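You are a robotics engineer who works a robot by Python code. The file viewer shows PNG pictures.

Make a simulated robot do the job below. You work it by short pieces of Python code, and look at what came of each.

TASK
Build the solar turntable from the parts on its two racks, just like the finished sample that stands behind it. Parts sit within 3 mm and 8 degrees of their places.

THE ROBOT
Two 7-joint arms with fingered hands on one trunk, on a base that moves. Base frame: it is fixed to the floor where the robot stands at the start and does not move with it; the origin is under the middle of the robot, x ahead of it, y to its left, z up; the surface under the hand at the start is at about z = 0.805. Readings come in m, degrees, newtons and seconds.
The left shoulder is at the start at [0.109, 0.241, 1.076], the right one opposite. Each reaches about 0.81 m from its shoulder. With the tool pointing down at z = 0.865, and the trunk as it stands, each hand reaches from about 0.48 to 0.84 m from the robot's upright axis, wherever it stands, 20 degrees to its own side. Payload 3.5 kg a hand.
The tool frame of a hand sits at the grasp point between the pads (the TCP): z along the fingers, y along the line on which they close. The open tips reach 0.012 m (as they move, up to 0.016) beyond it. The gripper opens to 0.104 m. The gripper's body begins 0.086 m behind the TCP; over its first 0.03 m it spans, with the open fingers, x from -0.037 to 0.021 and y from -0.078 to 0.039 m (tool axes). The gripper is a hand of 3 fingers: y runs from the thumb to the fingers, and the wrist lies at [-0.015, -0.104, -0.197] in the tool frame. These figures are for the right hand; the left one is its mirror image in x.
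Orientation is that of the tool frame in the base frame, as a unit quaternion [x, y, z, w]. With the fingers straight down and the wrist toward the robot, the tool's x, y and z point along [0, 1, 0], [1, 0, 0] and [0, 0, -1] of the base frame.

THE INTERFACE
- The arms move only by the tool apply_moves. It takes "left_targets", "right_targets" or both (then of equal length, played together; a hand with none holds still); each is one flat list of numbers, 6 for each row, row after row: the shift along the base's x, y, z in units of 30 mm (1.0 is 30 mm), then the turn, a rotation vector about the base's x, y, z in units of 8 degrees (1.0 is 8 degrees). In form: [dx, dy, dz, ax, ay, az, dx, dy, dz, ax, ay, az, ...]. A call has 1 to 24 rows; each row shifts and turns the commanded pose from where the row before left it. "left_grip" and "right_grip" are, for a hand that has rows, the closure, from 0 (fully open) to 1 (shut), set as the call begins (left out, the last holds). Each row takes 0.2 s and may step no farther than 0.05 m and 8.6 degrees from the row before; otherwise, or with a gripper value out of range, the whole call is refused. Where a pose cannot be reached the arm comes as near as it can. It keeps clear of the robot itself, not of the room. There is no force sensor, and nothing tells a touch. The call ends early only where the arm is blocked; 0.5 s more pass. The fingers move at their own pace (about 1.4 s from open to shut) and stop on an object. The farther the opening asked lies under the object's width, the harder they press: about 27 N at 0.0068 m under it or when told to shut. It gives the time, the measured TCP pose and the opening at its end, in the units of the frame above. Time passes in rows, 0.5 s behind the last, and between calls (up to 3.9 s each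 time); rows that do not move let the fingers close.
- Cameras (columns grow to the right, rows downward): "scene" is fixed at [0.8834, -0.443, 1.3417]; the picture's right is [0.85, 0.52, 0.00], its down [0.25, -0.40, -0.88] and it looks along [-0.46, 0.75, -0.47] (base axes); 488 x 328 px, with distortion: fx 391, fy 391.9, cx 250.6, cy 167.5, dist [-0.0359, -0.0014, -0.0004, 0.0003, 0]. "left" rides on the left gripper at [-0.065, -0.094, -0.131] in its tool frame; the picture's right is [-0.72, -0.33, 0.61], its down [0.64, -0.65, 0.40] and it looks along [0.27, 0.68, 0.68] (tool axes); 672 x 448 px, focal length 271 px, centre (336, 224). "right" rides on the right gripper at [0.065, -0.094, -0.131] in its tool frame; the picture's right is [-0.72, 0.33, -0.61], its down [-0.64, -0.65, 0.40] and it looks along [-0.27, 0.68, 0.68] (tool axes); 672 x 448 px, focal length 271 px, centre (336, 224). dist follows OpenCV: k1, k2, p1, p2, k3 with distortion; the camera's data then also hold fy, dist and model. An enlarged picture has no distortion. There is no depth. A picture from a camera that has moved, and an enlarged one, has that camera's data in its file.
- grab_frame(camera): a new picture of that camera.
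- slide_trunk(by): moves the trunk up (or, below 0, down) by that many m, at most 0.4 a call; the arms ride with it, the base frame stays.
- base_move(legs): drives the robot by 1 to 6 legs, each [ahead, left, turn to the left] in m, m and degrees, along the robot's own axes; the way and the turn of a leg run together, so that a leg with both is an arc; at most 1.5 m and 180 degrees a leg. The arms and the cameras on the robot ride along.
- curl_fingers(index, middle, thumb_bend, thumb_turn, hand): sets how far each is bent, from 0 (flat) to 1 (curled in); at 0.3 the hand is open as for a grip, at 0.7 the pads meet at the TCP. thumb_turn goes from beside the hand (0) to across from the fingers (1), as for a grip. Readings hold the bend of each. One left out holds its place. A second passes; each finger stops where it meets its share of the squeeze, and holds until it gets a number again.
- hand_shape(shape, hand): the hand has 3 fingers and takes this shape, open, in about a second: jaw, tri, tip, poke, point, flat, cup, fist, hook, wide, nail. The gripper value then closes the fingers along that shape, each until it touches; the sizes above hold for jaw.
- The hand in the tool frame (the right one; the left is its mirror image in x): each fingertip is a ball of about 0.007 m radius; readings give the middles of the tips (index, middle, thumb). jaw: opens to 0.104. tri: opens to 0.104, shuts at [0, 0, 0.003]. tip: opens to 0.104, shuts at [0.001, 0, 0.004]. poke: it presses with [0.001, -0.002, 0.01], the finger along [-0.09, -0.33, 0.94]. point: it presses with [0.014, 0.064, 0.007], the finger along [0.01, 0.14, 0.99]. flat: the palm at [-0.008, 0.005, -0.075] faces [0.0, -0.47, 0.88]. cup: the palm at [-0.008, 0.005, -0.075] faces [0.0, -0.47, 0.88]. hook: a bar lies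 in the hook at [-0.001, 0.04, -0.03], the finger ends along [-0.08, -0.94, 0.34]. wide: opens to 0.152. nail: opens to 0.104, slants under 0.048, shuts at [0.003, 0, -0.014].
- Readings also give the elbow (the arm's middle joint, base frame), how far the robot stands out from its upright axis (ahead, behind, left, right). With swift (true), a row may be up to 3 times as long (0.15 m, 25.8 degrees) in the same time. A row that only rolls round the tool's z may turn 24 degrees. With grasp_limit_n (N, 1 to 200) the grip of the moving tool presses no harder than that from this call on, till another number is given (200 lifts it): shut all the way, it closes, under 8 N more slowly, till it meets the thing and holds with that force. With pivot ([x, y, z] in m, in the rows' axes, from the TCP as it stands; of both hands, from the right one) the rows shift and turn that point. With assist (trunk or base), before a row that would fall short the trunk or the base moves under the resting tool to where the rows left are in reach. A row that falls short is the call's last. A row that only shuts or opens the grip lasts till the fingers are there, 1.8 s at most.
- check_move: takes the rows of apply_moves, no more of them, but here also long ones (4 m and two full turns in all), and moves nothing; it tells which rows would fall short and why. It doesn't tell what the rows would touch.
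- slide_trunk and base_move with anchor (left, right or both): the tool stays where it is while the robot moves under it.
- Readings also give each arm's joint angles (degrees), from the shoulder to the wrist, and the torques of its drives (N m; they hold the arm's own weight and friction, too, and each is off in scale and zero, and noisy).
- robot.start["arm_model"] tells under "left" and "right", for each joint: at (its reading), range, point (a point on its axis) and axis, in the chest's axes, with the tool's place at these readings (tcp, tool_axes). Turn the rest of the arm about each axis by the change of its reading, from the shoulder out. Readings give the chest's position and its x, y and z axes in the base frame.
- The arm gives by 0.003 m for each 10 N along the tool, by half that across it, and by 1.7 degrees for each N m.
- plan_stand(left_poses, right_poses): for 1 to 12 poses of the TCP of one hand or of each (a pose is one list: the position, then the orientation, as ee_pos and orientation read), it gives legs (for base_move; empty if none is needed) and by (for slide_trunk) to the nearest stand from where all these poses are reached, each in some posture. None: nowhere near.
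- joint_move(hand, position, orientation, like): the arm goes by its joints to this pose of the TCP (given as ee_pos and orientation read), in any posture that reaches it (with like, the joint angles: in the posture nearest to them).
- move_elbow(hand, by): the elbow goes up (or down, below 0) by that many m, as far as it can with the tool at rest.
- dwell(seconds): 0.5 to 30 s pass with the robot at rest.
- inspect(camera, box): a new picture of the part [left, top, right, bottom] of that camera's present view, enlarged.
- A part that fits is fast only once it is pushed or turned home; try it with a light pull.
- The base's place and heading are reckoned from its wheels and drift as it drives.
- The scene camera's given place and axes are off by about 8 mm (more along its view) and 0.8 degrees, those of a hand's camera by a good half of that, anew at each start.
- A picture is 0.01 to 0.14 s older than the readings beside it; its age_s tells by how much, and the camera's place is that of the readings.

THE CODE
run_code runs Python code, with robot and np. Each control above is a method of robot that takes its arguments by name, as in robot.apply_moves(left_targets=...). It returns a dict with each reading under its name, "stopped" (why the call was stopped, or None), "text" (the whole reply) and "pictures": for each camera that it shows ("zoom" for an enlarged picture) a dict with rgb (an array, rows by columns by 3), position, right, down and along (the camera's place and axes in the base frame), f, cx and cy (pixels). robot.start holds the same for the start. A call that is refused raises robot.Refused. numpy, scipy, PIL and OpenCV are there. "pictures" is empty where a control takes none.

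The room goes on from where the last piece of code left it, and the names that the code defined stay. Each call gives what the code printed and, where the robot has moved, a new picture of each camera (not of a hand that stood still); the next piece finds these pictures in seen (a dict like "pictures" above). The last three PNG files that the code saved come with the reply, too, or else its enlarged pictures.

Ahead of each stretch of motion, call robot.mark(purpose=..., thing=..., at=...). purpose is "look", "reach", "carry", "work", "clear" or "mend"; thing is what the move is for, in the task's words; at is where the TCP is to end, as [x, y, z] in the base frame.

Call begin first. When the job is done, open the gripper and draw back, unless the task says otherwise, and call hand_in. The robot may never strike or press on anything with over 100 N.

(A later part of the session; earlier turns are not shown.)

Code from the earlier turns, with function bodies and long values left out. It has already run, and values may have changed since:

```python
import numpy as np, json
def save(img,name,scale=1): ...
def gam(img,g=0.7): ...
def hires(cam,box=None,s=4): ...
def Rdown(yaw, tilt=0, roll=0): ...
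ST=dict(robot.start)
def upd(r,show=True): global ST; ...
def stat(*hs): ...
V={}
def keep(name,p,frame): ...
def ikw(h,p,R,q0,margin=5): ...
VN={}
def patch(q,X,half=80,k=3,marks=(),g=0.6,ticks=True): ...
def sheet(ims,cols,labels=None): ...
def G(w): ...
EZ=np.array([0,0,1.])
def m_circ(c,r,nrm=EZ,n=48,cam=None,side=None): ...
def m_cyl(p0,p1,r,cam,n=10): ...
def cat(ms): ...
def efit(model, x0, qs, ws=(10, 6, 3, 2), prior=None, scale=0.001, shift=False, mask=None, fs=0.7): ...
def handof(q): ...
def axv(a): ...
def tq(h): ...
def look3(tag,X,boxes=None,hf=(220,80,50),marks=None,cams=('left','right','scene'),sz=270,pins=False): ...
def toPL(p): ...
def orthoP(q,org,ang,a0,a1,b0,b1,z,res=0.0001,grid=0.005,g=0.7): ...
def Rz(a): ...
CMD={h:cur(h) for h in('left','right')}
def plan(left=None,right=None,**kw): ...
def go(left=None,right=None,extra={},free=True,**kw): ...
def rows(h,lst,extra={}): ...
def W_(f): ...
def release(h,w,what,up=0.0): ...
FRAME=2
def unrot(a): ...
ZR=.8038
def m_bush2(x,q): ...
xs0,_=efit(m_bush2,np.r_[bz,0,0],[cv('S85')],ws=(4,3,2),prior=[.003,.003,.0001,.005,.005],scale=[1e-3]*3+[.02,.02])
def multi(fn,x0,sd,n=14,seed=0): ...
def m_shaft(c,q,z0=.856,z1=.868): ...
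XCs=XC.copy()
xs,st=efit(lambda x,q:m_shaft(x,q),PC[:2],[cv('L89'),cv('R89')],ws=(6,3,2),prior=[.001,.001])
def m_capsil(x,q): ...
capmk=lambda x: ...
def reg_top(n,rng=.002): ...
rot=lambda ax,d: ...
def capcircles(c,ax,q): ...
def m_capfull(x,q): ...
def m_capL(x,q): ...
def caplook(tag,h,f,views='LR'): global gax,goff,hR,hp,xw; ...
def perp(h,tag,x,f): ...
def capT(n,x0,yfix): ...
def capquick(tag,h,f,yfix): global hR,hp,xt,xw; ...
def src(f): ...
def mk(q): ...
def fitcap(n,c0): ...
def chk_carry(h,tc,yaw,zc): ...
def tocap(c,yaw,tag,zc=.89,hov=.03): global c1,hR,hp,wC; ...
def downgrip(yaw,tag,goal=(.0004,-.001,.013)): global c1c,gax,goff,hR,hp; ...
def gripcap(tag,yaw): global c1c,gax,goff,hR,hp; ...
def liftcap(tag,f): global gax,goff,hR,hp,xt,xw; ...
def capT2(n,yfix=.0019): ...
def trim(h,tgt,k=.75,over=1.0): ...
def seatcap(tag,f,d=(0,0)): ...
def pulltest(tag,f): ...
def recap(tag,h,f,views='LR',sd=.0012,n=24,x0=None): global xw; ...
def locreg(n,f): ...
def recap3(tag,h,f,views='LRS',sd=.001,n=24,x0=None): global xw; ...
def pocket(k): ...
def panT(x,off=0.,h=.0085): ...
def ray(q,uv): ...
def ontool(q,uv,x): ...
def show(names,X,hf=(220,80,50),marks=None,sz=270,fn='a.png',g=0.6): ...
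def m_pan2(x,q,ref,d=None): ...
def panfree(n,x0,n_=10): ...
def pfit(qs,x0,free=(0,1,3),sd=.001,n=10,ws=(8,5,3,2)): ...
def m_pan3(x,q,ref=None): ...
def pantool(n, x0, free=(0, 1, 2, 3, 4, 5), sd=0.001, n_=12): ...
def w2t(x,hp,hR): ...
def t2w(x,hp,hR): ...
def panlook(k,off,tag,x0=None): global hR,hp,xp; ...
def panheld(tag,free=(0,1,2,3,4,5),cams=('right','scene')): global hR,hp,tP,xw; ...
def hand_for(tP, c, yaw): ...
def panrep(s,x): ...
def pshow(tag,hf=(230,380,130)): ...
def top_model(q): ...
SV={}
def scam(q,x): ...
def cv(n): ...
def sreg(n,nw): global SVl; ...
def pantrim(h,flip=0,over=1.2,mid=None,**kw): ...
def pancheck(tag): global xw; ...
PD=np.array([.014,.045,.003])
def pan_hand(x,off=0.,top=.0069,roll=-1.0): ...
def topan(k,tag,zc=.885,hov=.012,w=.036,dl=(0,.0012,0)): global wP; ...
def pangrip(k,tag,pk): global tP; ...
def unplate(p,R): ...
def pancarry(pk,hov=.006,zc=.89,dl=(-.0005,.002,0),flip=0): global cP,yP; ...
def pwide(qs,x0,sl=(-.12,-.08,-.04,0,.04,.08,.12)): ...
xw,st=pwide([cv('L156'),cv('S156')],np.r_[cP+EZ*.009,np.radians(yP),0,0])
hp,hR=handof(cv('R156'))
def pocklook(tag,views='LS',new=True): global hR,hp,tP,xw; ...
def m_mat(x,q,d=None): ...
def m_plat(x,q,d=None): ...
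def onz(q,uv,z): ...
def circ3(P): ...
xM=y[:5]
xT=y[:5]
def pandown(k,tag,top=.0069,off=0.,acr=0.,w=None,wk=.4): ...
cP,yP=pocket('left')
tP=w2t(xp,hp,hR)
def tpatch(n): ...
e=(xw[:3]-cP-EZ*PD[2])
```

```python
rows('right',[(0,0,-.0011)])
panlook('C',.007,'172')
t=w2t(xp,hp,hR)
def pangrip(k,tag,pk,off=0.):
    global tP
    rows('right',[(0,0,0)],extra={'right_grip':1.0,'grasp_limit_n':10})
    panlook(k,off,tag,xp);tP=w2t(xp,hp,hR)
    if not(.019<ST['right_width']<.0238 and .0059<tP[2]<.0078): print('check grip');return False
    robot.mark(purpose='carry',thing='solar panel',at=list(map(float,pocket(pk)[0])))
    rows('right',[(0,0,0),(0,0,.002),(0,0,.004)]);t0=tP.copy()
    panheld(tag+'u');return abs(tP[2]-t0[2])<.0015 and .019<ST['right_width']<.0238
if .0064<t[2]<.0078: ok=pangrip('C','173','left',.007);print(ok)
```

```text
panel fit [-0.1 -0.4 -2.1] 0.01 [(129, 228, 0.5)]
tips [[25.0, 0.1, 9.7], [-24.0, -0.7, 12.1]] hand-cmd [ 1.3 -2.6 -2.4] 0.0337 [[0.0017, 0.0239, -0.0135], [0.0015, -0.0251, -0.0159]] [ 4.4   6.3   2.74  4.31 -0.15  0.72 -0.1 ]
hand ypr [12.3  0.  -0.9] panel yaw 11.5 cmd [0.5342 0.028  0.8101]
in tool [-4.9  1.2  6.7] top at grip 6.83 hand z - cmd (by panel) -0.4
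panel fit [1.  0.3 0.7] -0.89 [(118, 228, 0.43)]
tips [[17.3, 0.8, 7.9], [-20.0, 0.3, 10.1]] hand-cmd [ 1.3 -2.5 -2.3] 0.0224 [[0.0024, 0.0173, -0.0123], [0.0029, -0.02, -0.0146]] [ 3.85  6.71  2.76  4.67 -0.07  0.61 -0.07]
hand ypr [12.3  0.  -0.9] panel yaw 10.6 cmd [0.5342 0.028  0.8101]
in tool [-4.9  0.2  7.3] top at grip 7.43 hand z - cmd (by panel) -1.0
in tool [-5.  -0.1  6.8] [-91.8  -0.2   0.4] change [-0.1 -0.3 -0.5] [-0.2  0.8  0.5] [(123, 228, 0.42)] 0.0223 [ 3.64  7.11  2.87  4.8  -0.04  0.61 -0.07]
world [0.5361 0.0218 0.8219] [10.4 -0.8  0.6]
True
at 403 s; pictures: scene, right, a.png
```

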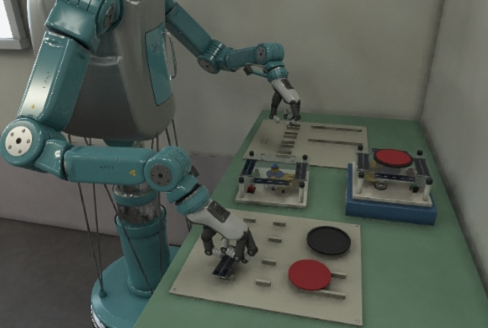

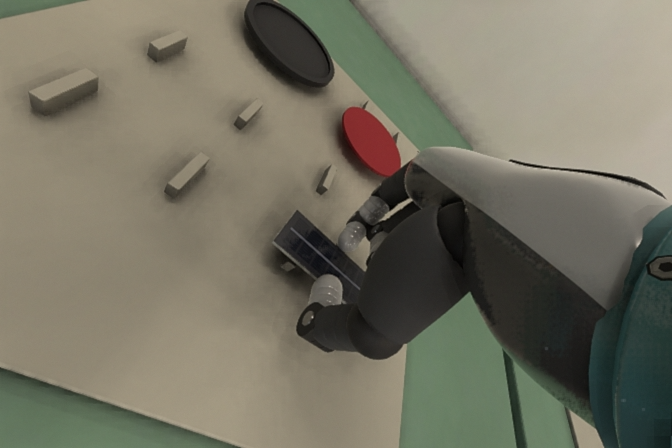

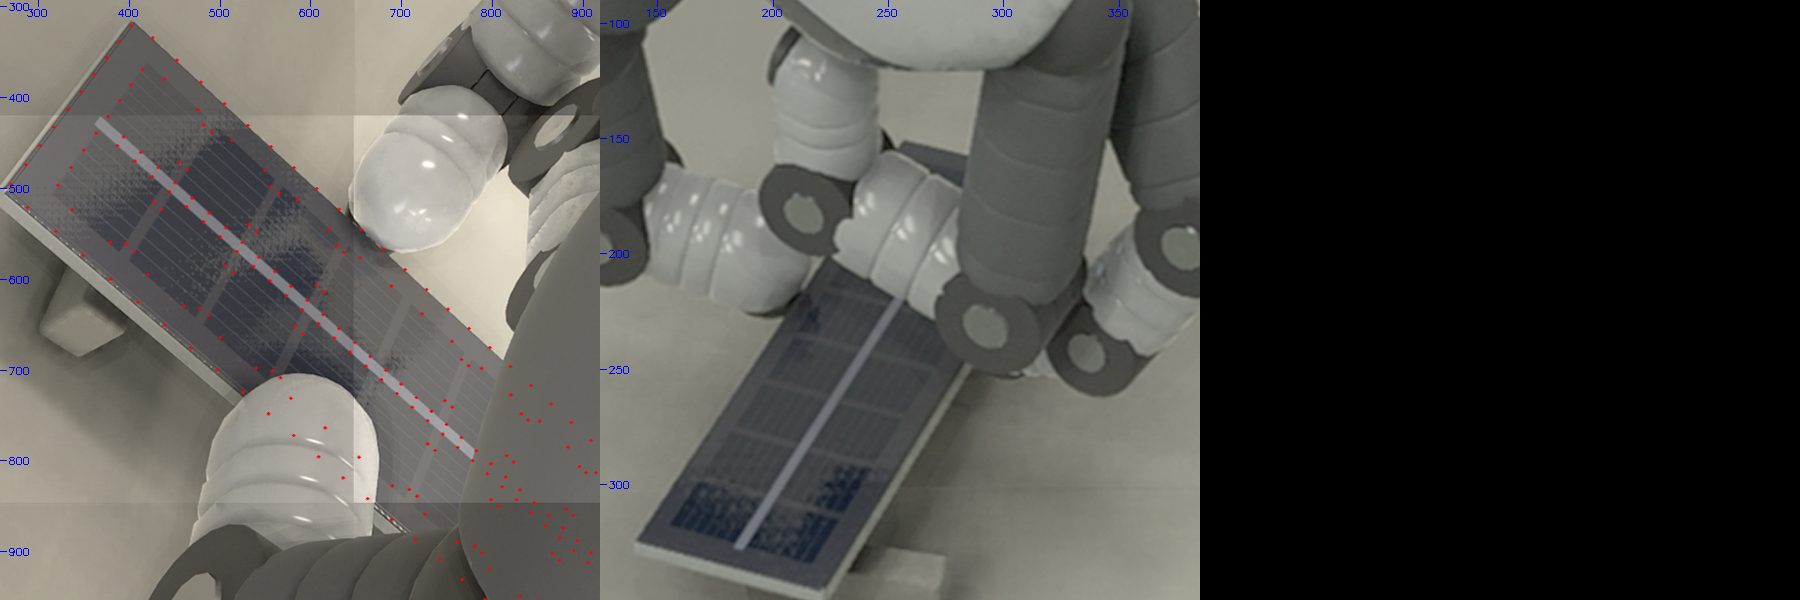

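```python
tP[3]=np.radians(-91.4)
if pancarry('left',zc=.892,dl=(-.002,.0018,0)): pocklook('174')
```

```text
22 [113.   -0.4  -0.2] every row is in reach
right 22 rows; err mm [ 1.6 -0.4 -0.6] deg [-0.01  0.25 -0.25] w 0.0222 elbow uv [ 0.351 -0.041  1.03 ] tq [10.85, 1.55, 2.47, 4.07]
R174w pose fix mm [ 1.3 -0.1  0.7] deg [0.   0.   0.29] inl 122 / 169 0.45
L174w pose fix mm [ 0.1 -0.6  1. ] deg [-0.07  0.23  0.39] inl 284 / 420 0.52
S174w mm [ 0.47 -0.31] deg 0.64 429 592 0.55
by hand across/along/up mm [ 1.54 -0.65  5.69] yaw -0.64 slopes deg [ 0.  -0.2]
fit [(57, 228, 0.56), (132, 228, 0.66)] across/along/up mm [ 1.71 -0.5   6.29] yaw -0.66 slopes deg [-0.2  1.5]
in tool [-4.8 -0.2  7.5] [-91.4   1.5   0.6] change [ 0.1 -0.2  0.6] [-0.   1.7  0.2] 0.0222 [10.85  1.55  2.47  4.07  0.38  0.54 -0.1 ]
hand-cmd [ 1.8 -0.7 -0.3]
at 407 s; pictures: scene, right, a.png
```

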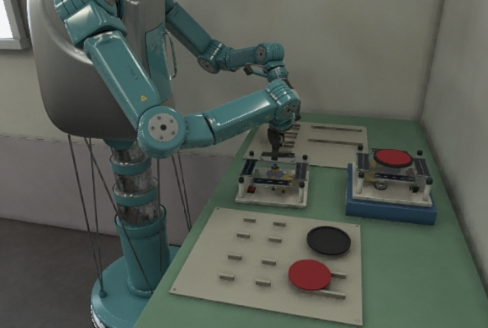

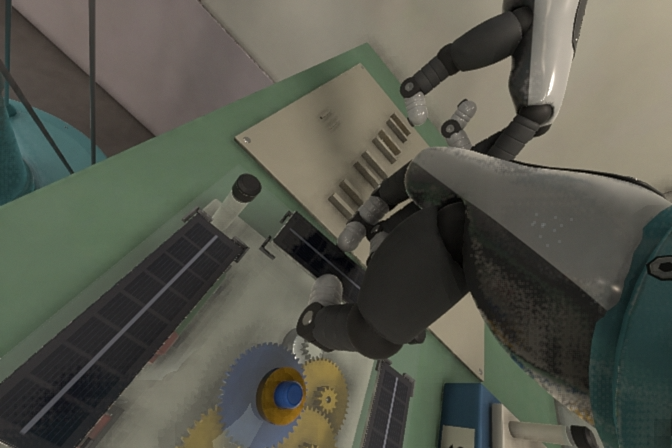

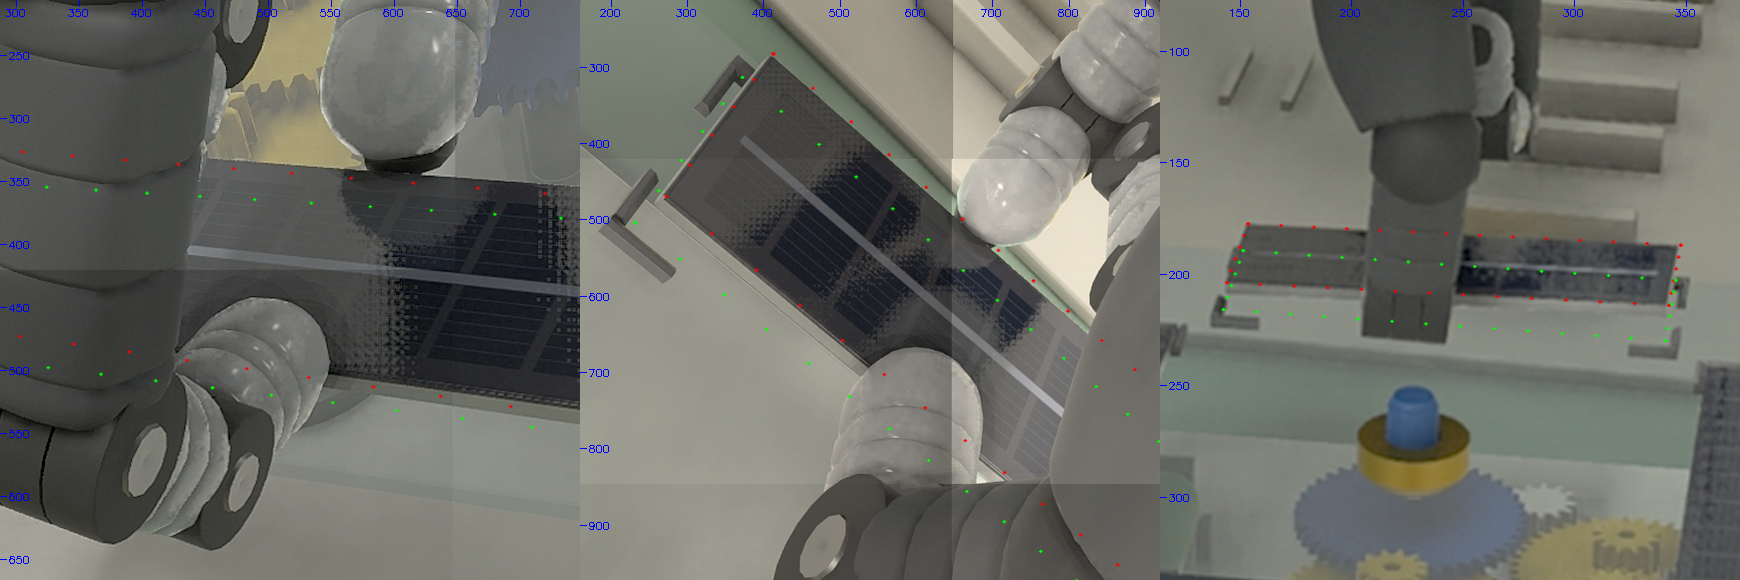

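```python
VLg=VN['L169w'].copy()
VN['L174']=VN['L174w']=VLg
xw,st=pwide([cv('L174'),cv('S174'),cv('R174')],t2w(tP,hp,hR),(-.03,0,.03));panrep(str(st),xw)
xw2,st=pwide([cv('L174'),cv('S174')],xw,(-.02,0,.02));panrep(str(st),xw2)
t,st,q=pantool('R174',tP,sd=.0008,n_=10);print(t[:3]*1000,np.degrees(t[3:]),st);panrep('by hand',t2w(t,hp,hR))
xw=xw2;pshow('174',hf=(400,380,130))
```

```text
[(79, 228, 0.42), (129, 228, 0.55), (107, 228, 0.59)] across/along/up mm [ 0.82 -0.15  6.76] yaw -0.91 slopes deg [0.8 1.2]
[(92, 228, 0.47), (135, 228, 0.57)] across/along/up mm [ 0.79 -0.26  6.71] yaw -0.64 slopes deg [-0.3  1.5]
[-4.4673 -1.2628  5.4867] [-91.9492   1.6621   0.658 ] [(101, 228, 0.39)]
by hand across/along/up mm [ 2.71 -0.14  4.31] yaw -1.18 slopes deg [-0.3  1.6]
at 407 s; pictures: a.png
```

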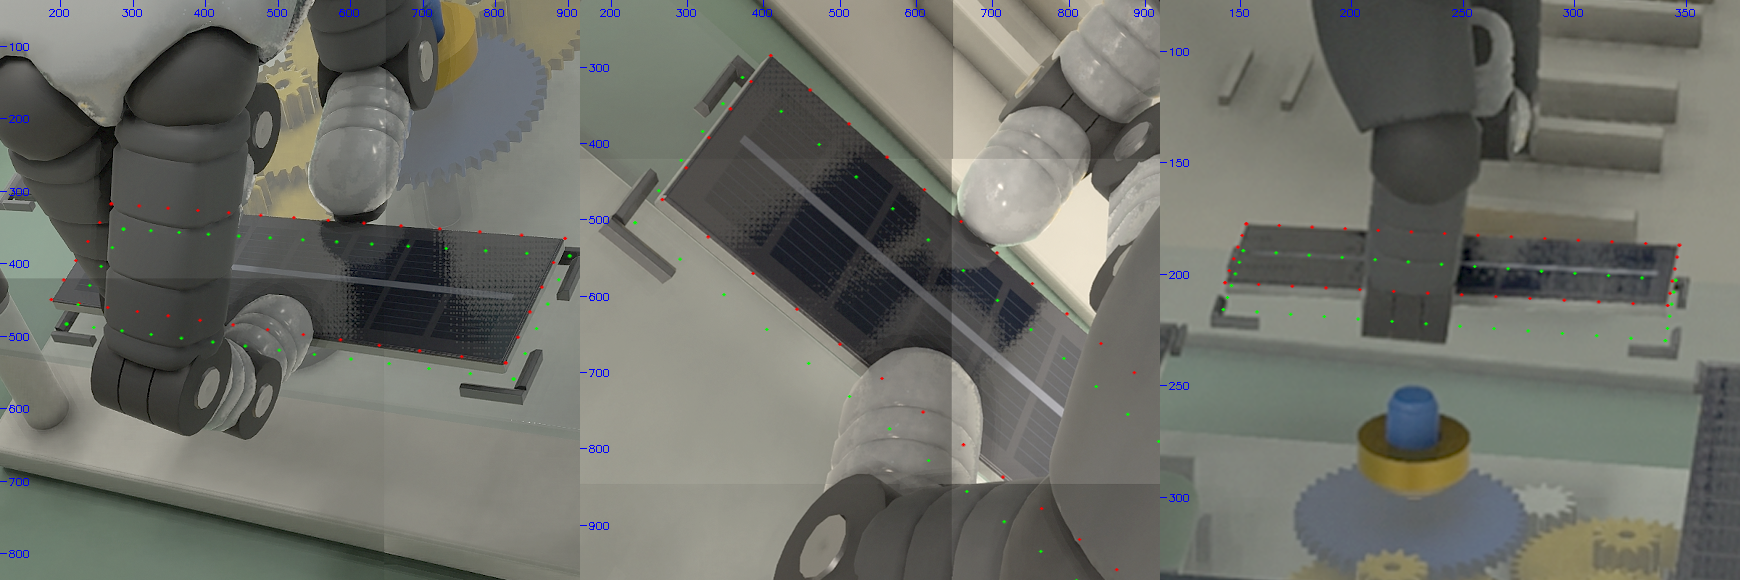

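```python
tP=w2t(xw,hp,hR)
pantrim(-.0006,mid=.25,over=1.0,acc=.003,v=.004)
def pancheck(tag):
    global xw
    look3(tag,cP+EZ*.004,boxes={'scene':(40,34),'left':(84,74)},cams=('left','scene'));VN['L'+tag]=VLg
    keep('S'+tag+'w',hires('scene',[225,140,320,215],6),FRAME);sreg('S'+tag,'S'+tag+'w')
    xw,st=pwide([cv(c+tag) for c in 'LS'],np.r_[cP+EZ*(PD[2]+.0005),np.radians(yP),0,0],(-.03,0,.03));panrep('panel '+str(st),xw)
    save(sheet([patch(cv(c+tag),cP+EZ*.003,h_,290/h_) for c,h_ in zip('LS',(420,130))],2),'b.png')
pancheck('175');print(tq('right'))
```

```text
right 3 rows; err mm [-0.2 -0.6  0.7] deg [ 0.2   0.17 -0.06] w 0.0222 elbow uv [ 0.349 -0.04   1.028] tq [10.75, 1.57, 2.08, 3.02]
S175w mm [ 0.48 -0.29] deg 0.61 434 592 0.53
panel [(97, 228, 0.46), (144, 228, 0.54)] across/along/up mm [-0.06  0.46 -0.08] yaw 0.2 slopes deg [-0.5  0.1]
[10.75  1.57  2.08  3.02  0.29  0.37 -0.13]
at 408 s; pictures: scene, right, b.png
```

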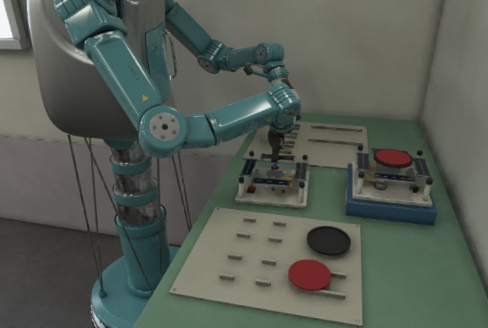

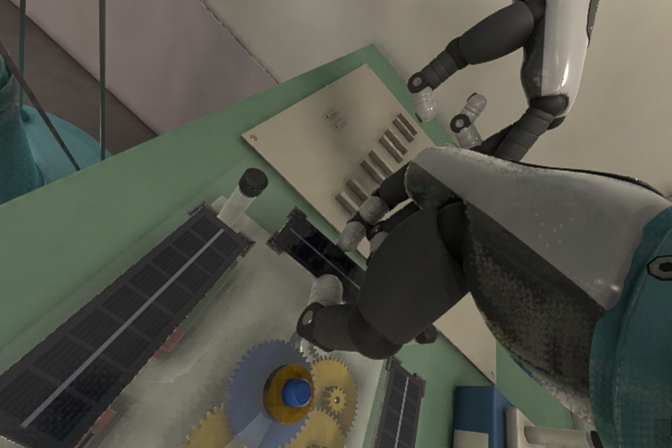

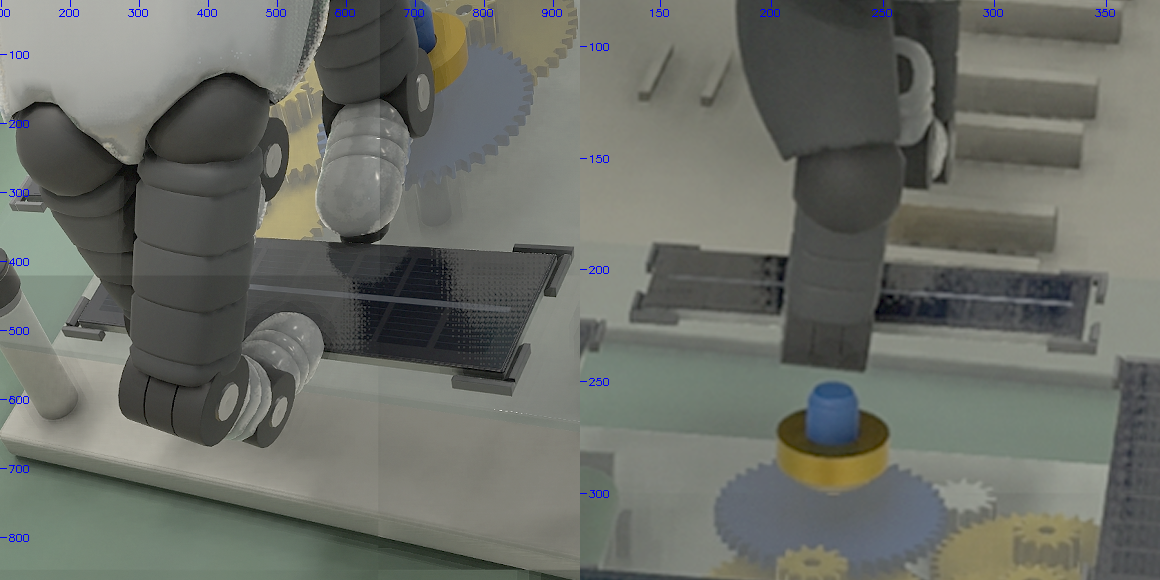

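```python
release('right',0.032,'solar panel',up=0.)
pancheck('176')
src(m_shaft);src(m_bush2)
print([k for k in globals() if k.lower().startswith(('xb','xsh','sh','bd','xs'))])
for yaw in(40,55,67):
    q,e,el=ikw('right',xT[:3]-EZ*.001,Rdown(yaw,0,0),np.array([20,35,0,70,50,-70,-30.]));print('platter',yaw,np.round(q),round(e,4),el.round(2))
for yaw in(19,55,85,100):
    q,e,el=ikw('right',xM[:3]+EZ*.005,Rdown(yaw,0,0),np.array([20,35,0,70,50,-70,-30.]));print('mat',yaw,np.round(q),round(e,4),el.round(2))
i2=orthoP(cv('S161'),xM[:2],19,-.06,.09,-.06,.06,ZR+.010,res=.00025,grid=.01);save(i2,'c.png')
```

```text
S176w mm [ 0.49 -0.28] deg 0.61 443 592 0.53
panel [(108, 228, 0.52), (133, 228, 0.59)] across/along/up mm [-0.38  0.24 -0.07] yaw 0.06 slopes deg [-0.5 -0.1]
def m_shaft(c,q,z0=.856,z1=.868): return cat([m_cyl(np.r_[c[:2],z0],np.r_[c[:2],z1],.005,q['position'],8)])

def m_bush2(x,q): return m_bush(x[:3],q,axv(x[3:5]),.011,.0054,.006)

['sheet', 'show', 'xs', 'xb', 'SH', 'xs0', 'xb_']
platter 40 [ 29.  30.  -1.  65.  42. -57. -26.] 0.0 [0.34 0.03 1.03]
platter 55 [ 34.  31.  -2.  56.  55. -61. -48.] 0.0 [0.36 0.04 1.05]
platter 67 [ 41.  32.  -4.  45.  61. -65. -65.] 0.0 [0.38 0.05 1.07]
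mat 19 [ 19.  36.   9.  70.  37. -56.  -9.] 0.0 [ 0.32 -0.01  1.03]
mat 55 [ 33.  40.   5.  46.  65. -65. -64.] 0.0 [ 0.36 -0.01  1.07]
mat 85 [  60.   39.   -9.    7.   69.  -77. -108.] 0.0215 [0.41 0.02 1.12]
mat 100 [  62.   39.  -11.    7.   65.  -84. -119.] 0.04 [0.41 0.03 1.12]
at 410 s; pictures: scene, right, b.png, c.png
```

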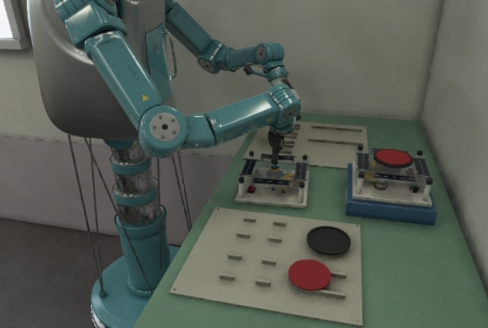

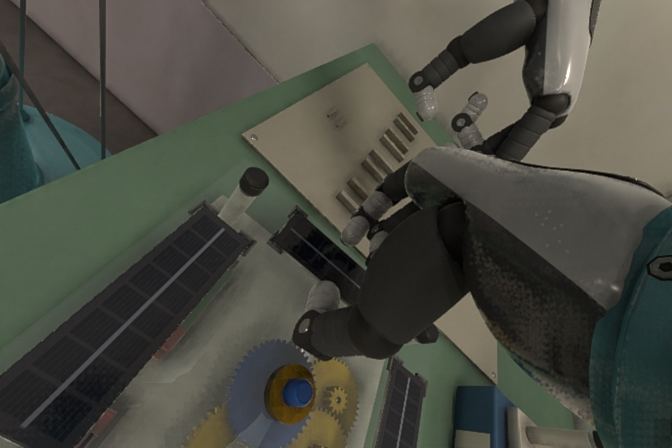

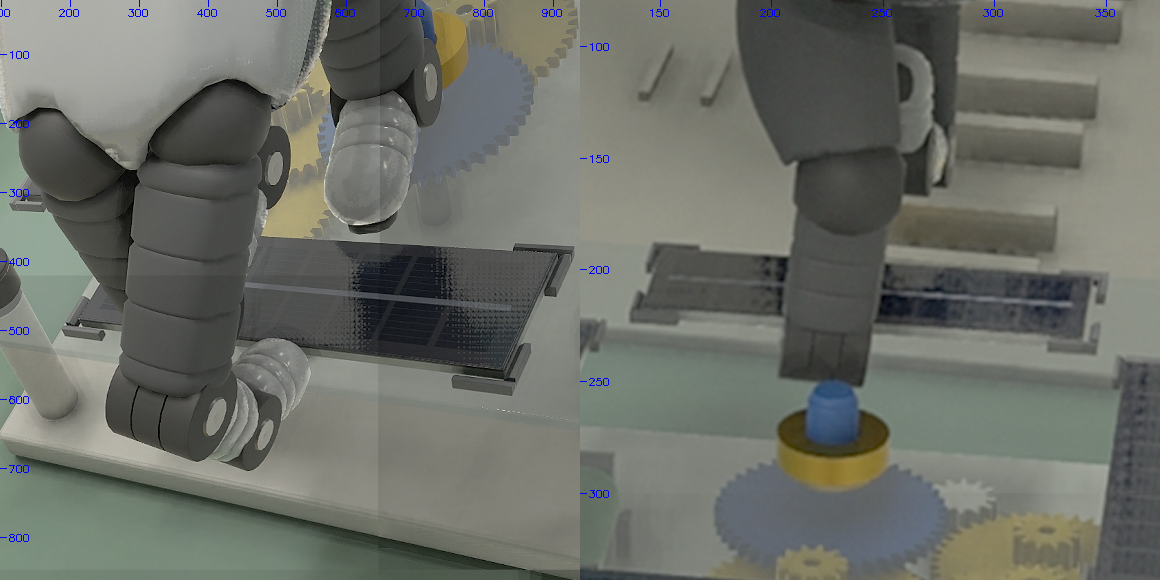

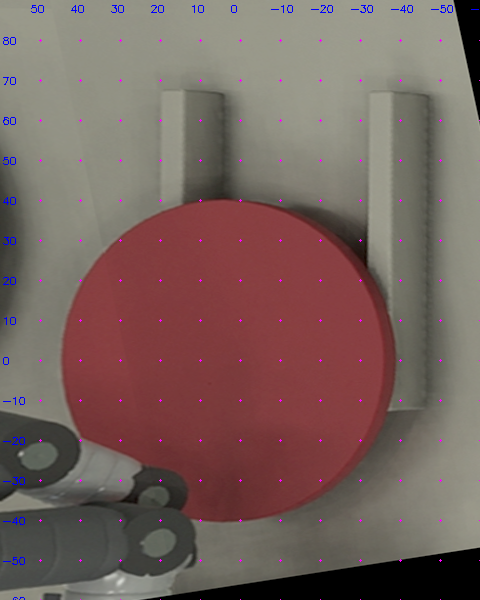

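```python
YT=50
wT=(xT[:3]-EZ*.003-Rdown(YT)@[-.0025,0,.003],Rdown(YT));p0,R0=CMD['right']
ws=[(np.r_[p0[:2],.9],R0),(np.r_[wT[0][:2],.885],wT[1]),(wT[0]+EZ*.035+[0,.0015,0],wT[1])]
a,n=plan(right=ws,acc=.012,vend=.005);t=robot.check_move(**unrot(a))['text'];print(n,t.split('\n')[0])
if 'every row' in t:
    robot.mark(purpose='reach',thing='platter',at=list(map(float,wT[0])))
    go(right=ws,acc=.012,vend=.005,free=False,extra={'right_grip':G(.07)})
    upd(robot.hand_shape(shape='jaw',hand='right'));stat('right')
    look3('177',xT[:3],boxes={'right':(140,110),'scene':(40,34)},cams=('right','scene'))
    keep('L177w',hires('left',[330,20,620,260],5),FRAME);reg_top('L177w',.003)
    keep('S177w',hires('scene',[225,140,320,215],6),FRAME);sreg('S177w','S177w')
    def m_sh(x,q):
        c=np.r_[x[:2],0];cam=q['position'];return cat([m_cyl(c+EZ*.8615,c+EZ*(x[2]-.002),.005,cam,10),m_circ(c+EZ*x[2],x[3],EZ,24)])
    qs=[cv('L177w'),cv('S177w')]
    xS,st=multi(lambda x:efit(m_sh,x,qs,ws=(6,4,2),prior=[.002]*4),np.r_[XCs[:2],.870,.0036],np.array([.0005,.0005,.0004,.0003]),8);print('shaft',xS,(xS[:2]-XCs[:2])*1000,st)
    save(sheet([patch(q,np.r_[xS[:2],.864],h_,270/h_,[(m_sh(xS,q)[0],(255,0,0))]) for q,h_ in zip(qs,(90,45))]+[patch(cv('R177'),xT[:3],500,.54)],3),'a.png')
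```

```text
14 every row is in reach
right 14 rows; err mm [ 0.  -1.3 -0. ] deg [ 0.26  0.39 -0.07] w 0.0699 elbow uv [ 0.34  -0.115  1.063] tq [10.84, 6.46, 2.78, 4.61]
right p [0.6758 0.1916 0.8531] yaw/tilt/roll [50.04 -0.12  0.32] w 0.0924 jaw elbow [0.359, 0.0017, 1.0627] q [32.0, 39.6, -11.8, 67.0, 58.4, -59.2, -30.3]
   tips [[0.0061, 0.0585, 0.0031], [-0.0116, 0.0526, 0.0043], [0.0006, -0.0595, 0.0025]] bend [0.31, 0.36, 0.34, 0.98]
L177w pose fix mm [-1.1 -1.3 -0.2] deg [-0.09 -0.07  0.59] inl 418 / 547 0.54
S177w mm [0.07 0.01] deg 0.96 190 592 0.5
shaft [0.4663 0.3405 0.8708 0.0037] [-0.4881  0.869 ] [(39, 44, 0.51), (3, 44, 0.58)]
at 419 s; pictures: scene, right, a.png
```

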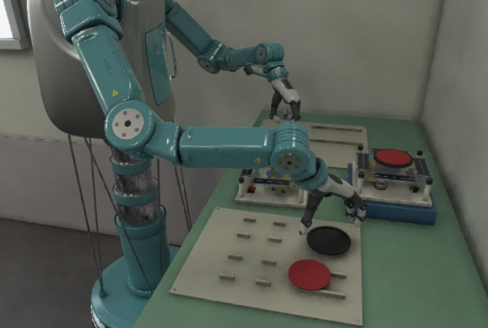

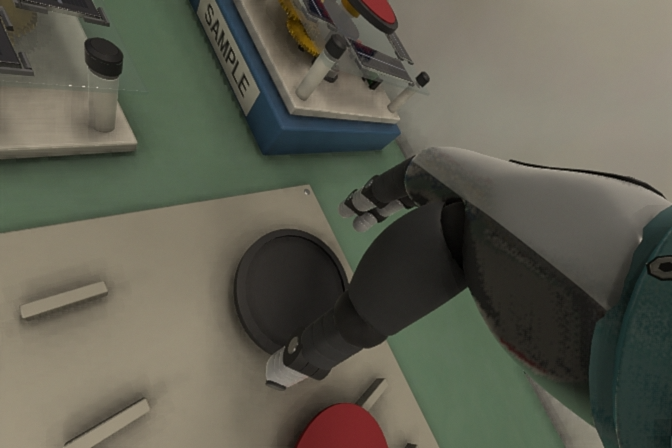

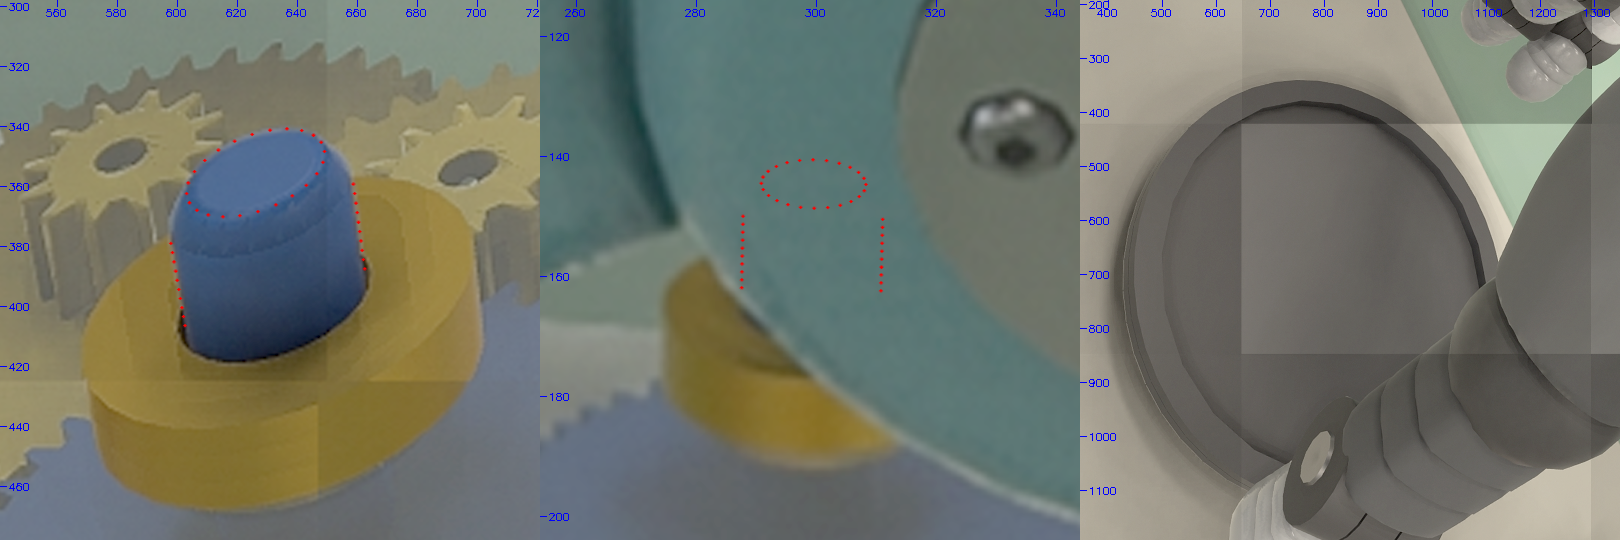

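```python
SVl=SV['S176w'].copy()
VN['L177w']=VLg+(V['L177w']['position']*0).sum()*0
qs=[cv('L177w'),cv('S175w'),cv('R156w')]
for sel in([0,1],[0,1,2]):
    xS,st=multi(lambda x:efit(m_sh,x,[qs[i] for i in sel],ws=(6,4,2),prior=[.002]*4),np.r_[XCs[:2],.870,.0036],np.array([.0005,.0005,.0004,.0003]),8);print('shaft',xS,(xS[:2]-XCs[:2])*1000,st)
    if len(sel)==2: xS2=xS
xS=xS2
TD=np.array([.046,.006,.0406,.003])
def dfit(model,qs,x0,free=(0,1,2),sd=.001,n=10,ws=(10,6,3,2)):
    fr=list(free);sc=np.array([1e-3]*3+[.02]*2)[fr]
    def full(y): x=x0.copy();x[fr]=y;return x
    y,st=multi(lambda y:efit(lambda y,q:model(full(y),q),y,qs,ws=ws,prior=sc*4,scale=sc),x0[fr],sc*sd*1000*np.where(sc>.01,.5,1),n)
    return full(y),st
xT[3:]=0
x1,st=dfit(m_plat,[cv('R177')],xT);print((x1-xT)[:3]*1000,st);hp,hR=handof(cv('R177'));print('hand-cmd',(hp-CMD['right'][0])*1000,'platter in tool',hR.T@(x1[:3]-hp)*1000)
save(sheet([patch(q,np.r_[xS[:2],.864],h_,270/h_,[(m_sh(xS,q)[0],(255,0,0))]) for q,h_ in zip(qs[:2],(90,45))]+[patch(cv('R177'),xT[:3],450,.6,[(m_plat(x1,cv('R177'))[0],(255,0,0))])],3),'a.png')
```

```text
shaft [0.4671 0.3398 0.8701 0.0037] [0.3437 0.2114] [(38, 44, 0.45), (44, 44, 0.22)]
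shaft [0.4669 0.34   0.8701 0.0038] [0.1677 0.3723] [(38, 44, 0.57), (44, 44, 0.31), (33, 44, 0.6)]
[-1.7512 -0.5364  0.0515] [(85, 152, 0.48)]
hand-cmd [-0.9438 -1.9805  0.3696] platter in tool [-2.0727 -0.5621 35.3093]
at 419 s; pictures: a.png
```

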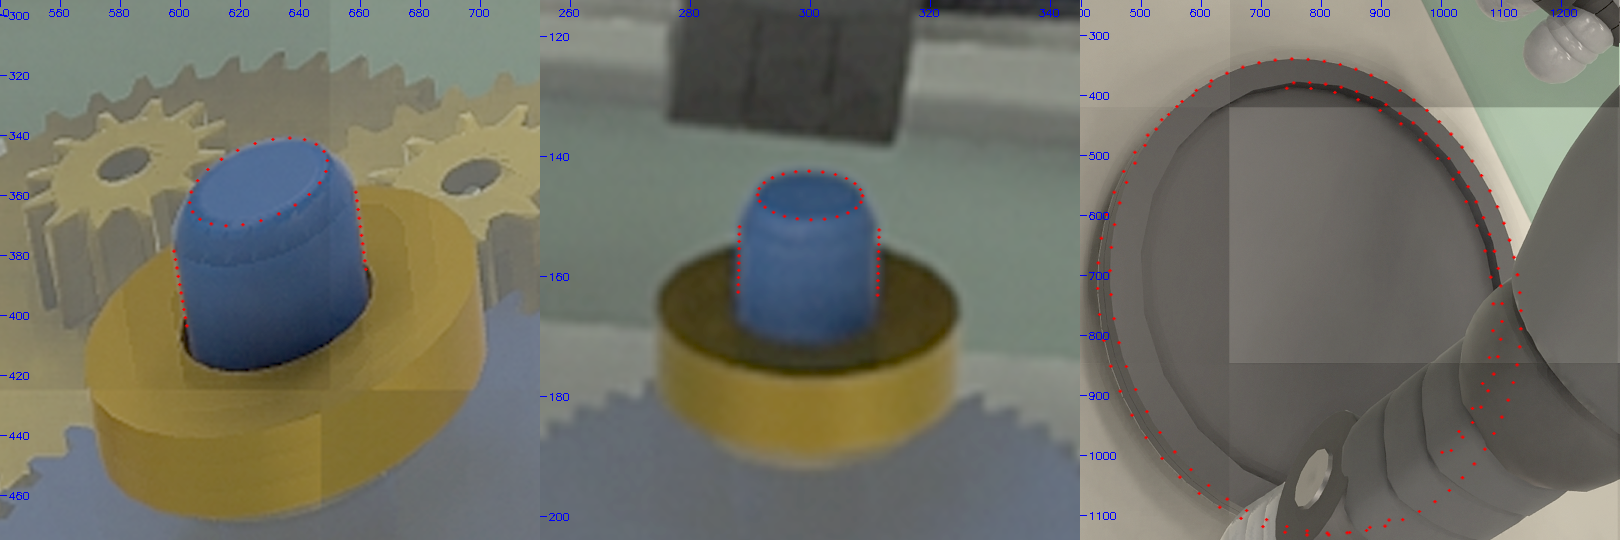

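```python
print(xs,xs0 if 'xs0' in globals() else None)
keep('L178s',hires('left',[185,30,345,170],6),FRAME);VN['L178s']=VLg
keep('S178s',hires('scene',[345,135,440,200],6),FRAME)
ims=[gam(V[n]['rgb'],.55) for n in('L178s','S178s')];print([i.shape for i in ims])
save(ims[0],'a.png');save(ims[1],'b.png',1.8)
```

```text
[0.4668 0.3399] [ 0.5558  0.5703  0.8128 -0.0006  0.0019]
[(840, 960, 3), (390, 570, 3)]
at 422 s; pictures: a.png, b.png
```

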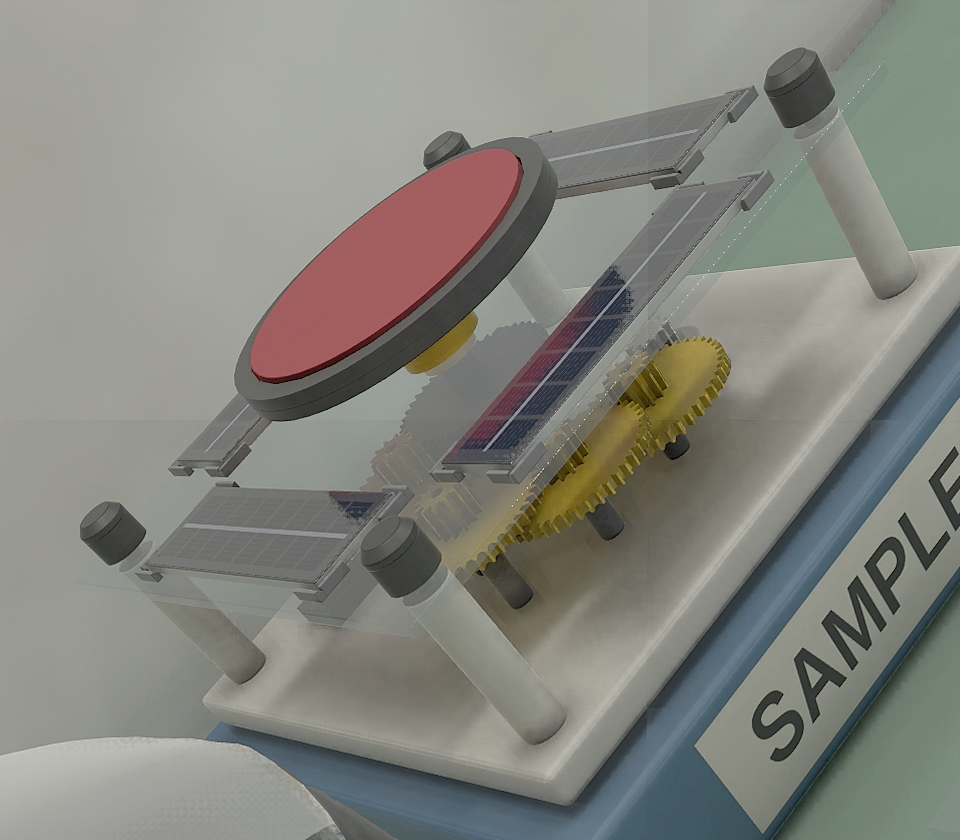

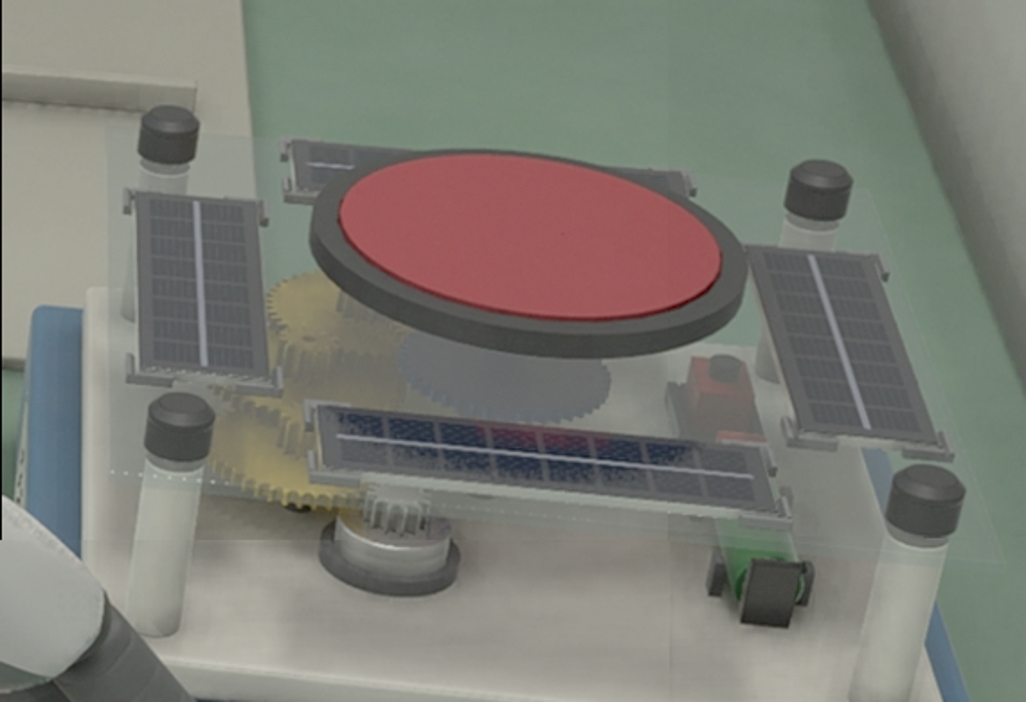

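```python
qS,qL=cv('S178s'),cv('L178s')
def tri(l):
    A=np.zeros((3,3));b=np.zeros(3)
    for q,uv in l:
        o,d=ray(q,uv);M=np.eye(3)-np.outer(d,d);A+=M;b+=M@o
    return np.linalg.solve(A,b)
prs=[((169,116),(390,532)),((179,406),(793,60)),((818,172),(101,514)),((926,478),(444,143))]
C=np.array([tri([(qS,np.array(a)/1.8),(qL,np.array(b))]) for a,b in prs]);print(C)
c0=C.mean(0);ang=np.arctan2(*(C[2]-C[0]+C[3]-C[1])[[1,0]]);loc=np.array([toPL(W_(f))[:2] for f in('P1','P2','P3','P4')]);print(loc,np.degrees(ang))
def m_sc(x,q):
    R=Rz(np.degrees(x[3]));return cat([m_capsil(np.r_[x[:3]+R@np.r_[l,0],0,0],q) for l in loc]+[m_circ(x[:3]+R@np.r_[l,.0105],.005,EZ,24,q['position'],'near') for l in loc])
for q in(qS,qL):
    xq,st=multi(lambda x:efit(m_sc,x,[q],ws=(8,5,3,2),scale=[1e-3]*3+[.01]),np.r_[c0-EZ*.0105,ang],np.array([.001,.001,.001,.005]),10);print('caps',xq,st)
    best=[]
    for h in(.018,.02,.022,.024):
        y,s1=efit(lambda y,q:cat([m_circ(xq[:3]+EZ*y[0],.046,EZ,60,q['position'],'far'),m_circ(xq[:3]+EZ*y[0],.046,EZ,60,q['position'],'near'),m_circ(xq[:3]+EZ*y[1],.046,EZ,60,q['position'],'near')]),[h,h-.006],[q],ws=(6,4,2));best.append((s1[0][0],y))
    best.sort(key=lambda b:-b[0]);print('platter top, band bottom over cap bottom',best[0]);h=best[0][1][0]
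    best=[]
    for dh in(.0005,.001,.002):
        y,s1=efit(lambda y,q:m_circ(xq[:3]+EZ*y[0],.04,EZ,72),[h+dh],[q],ws=(4,2));best.append((s1[0][0],y))
    best.sort(key=lambda b:-b[0]);print('mat top',best)
```

```text
[[0.6401 0.4871 0.9048]
 [0.6871 0.3472 0.905 ]
 [0.7802 0.5358 0.9043]
 [0.8274 0.396  0.9044]]
[[-0.0741  0.0741]
 [ 0.0741  0.0741]
 [ 0.0741 -0.0741]
 [-0.0741 -0.0741]] 19.183036588067022
caps [0.7344 0.4411 0.8951 0.3233] [(253, 272, 0.52)]
platter top, band bottom over cap bottom (80, array([0.021 , 0.0151]))
mat top [(72, array([0.0221])), (72, array([0.0221])), (72, array([0.0221]))]
caps [0.7343 0.4429 0.8951 0.3342] [(224, 272, 0.53)]
platter top, band bottom over cap bottom (88, array([0.021 , 0.0151]))
mat top [(68, array([0.0221])), (68, array([0.0221])), (61, array([0.0221]))]
at 422 s; pictures: none, as the robot has not moved
```

```python
tg=np.array([-.0025,-.0003,.0003]);d=x1[:3]-(hp+hR@tg);p0,R0=CMD['right'];print(d)
go(right=[(p0+d*[1,1,.4],R0),(p0+d,R0)],acc=.009,vend=.004,free=False,extra={'right_grip':0.0})
def platlook(tag,x0):
    global x1,hp,hR
    look3(tag,x0[:3],boxes={'right':(140,110),'scene':(40,34)},cams=('right','scene'))
    x1,st=dfit(m_plat,[cv('R'+tag)],x0);hp,hR=handof(cv('R'+tag));print((x1-x0)[:3]*1000,st,'hand-cmd',(hp-CMD['right'][0])*1000,'platter in tool',hR.T@(x1[:3]-hp)*1000,ST['right_width'],ST['right_fingertips'],tq('right'))
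    save(sheet([patch(cv('R'+tag),x0[:3],520,.57,[(m_plat(x1,cv('R'+tag))[0],(255,0,0))]),patch(cv('S'+tag),x0[:3],200,1.48)],2),'a.png')
platlook('179',x1)
```

```text
[-0.0006  0.0002 -0.035 ]
right 4 rows; err mm [-0.1 -0.7  0.5] deg [ 0.16  0.43 -0.07] w 0.0961 elbow uv [ 0.342 -0.101  1.056] tq [11.65, 6.14, 2.35, 4.39]
[-0.442  -0.0217 -0.3781] [(69, 152, 0.53)] hand-cmd [-1.4237 -1.41   -1.3875] platter in tool [-2.9029 -0.7271 -1.0844] 0.0961 [[0.0061, 0.0585, 0.0031], [-0.0104, 0.0592, 0.004], [0.0006, -0.0595, 0.0025]] [11.65  6.14  2.35  4.39  0.29  0.63 -0.09]
at 427 s; pictures: scene, right, a.png
```

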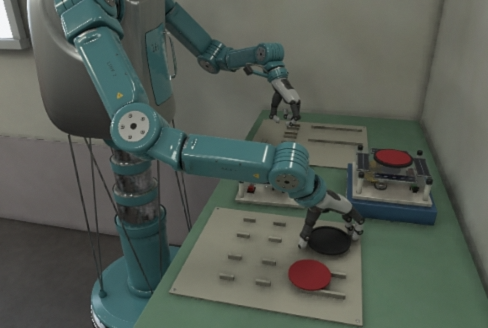

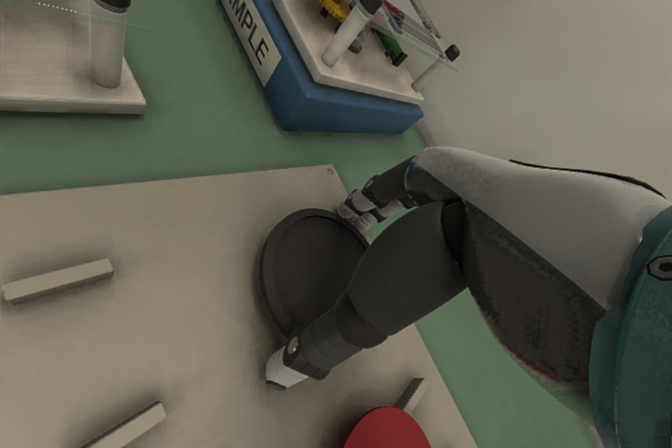

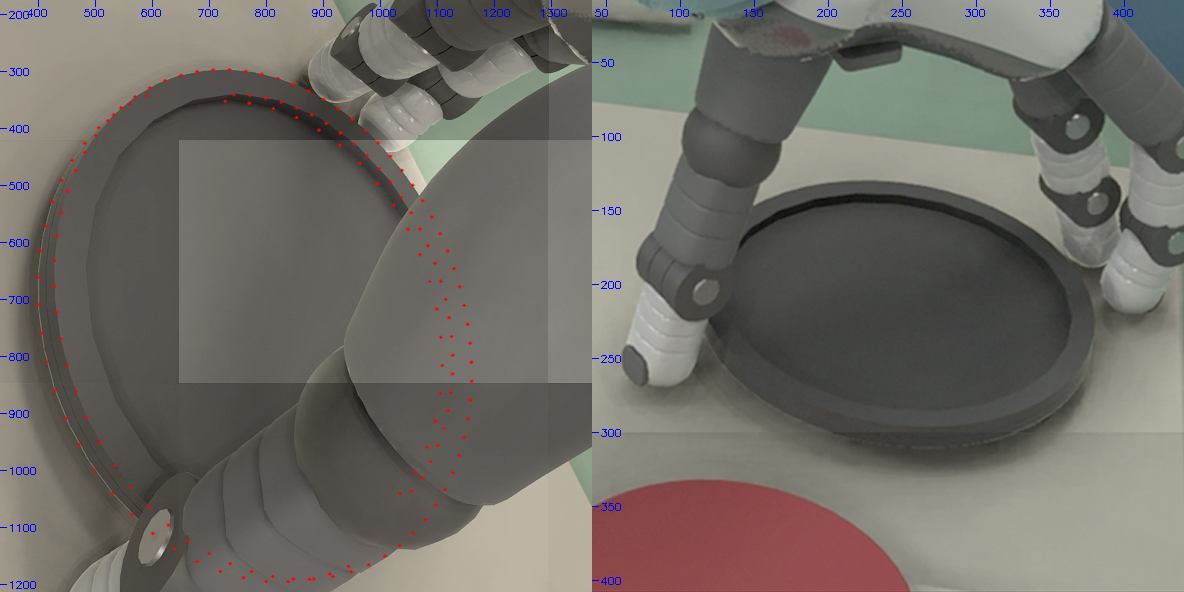

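```python
rows('right',[(0,0,0)],extra={'right_grip':1.0,'grasp_limit_n':15})
print(ST['right_width'],ST['right_fingertips'],tq('right'))
def platheld(tag,x0,cams='RS'):
    global x1,hp,hR
    look3(tag,x0[:3],boxes={'right':(140,110),'scene':(40,34)},cams=('right','scene'))
    xs_,st=dfit(m_plat,[cv('S'+tag)],x0,(0,1,2,3,4),n=12);print('scene',xs_,st)
    x1,st=dfit(m_plat,[cv('R'+tag)],np.r_[xs_[:3]+[-.002,-.0005,0],xs_[3:]],(0,1,2,3,4),n=12);hp,hR=handof(cv('R'+tag));print('right',x1,st,'hand-cmd',(hp-CMD['right'][0])*1000,'in tool',hR.T@(x1[:3]-hp)*1000,hR.T@axv(x1[3:]),ST['right_width'],ST['right_fingertips'],tq('right'))
    save(sheet([patch(cv('R'+tag),x0[:3],520,.57,[(m_plat(x1,cv('R'+tag))[0],(255,0,0))]),patch(cv('S'+tag),x0[:3],200,1.48,[(m_plat(xs_,cv('S'+tag))[0],(255,0,0))])],2),'a.png');return xs_
xs_=platheld('180',xT)
```

```text
0.0925 [[0.006, 0.0506, 0.0038], [-0.0112, 0.0511, 0.0038], [-0.0004, -0.0541, 0.0027]] [11.28  6.06  2.4   4.34  0.33  0.57 -0.09]
scene [ 0.677   0.1918  0.8169 -0.0202  0.007 ] [(102, 152, 0.29)]
right [ 0.6768  0.1902  0.8161 -0.0407 -0.0017] [(61, 152, 0.52)] hand-cmd [-1.362  -1.8536 -1.2699] in tool [-2.8714  1.0731  0.5456] [ 0.0348 -0.0277 -0.999 ] 0.0925 [[0.006, 0.0506, 0.0038], [-0.0112, 0.0511, 0.0038], [-0.0004, -0.0541, 0.0027]] [11.28  6.06  2.4   4.34  0.33  0.57 -0.09]
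at 430 s; pictures: scene, right, a.png
```

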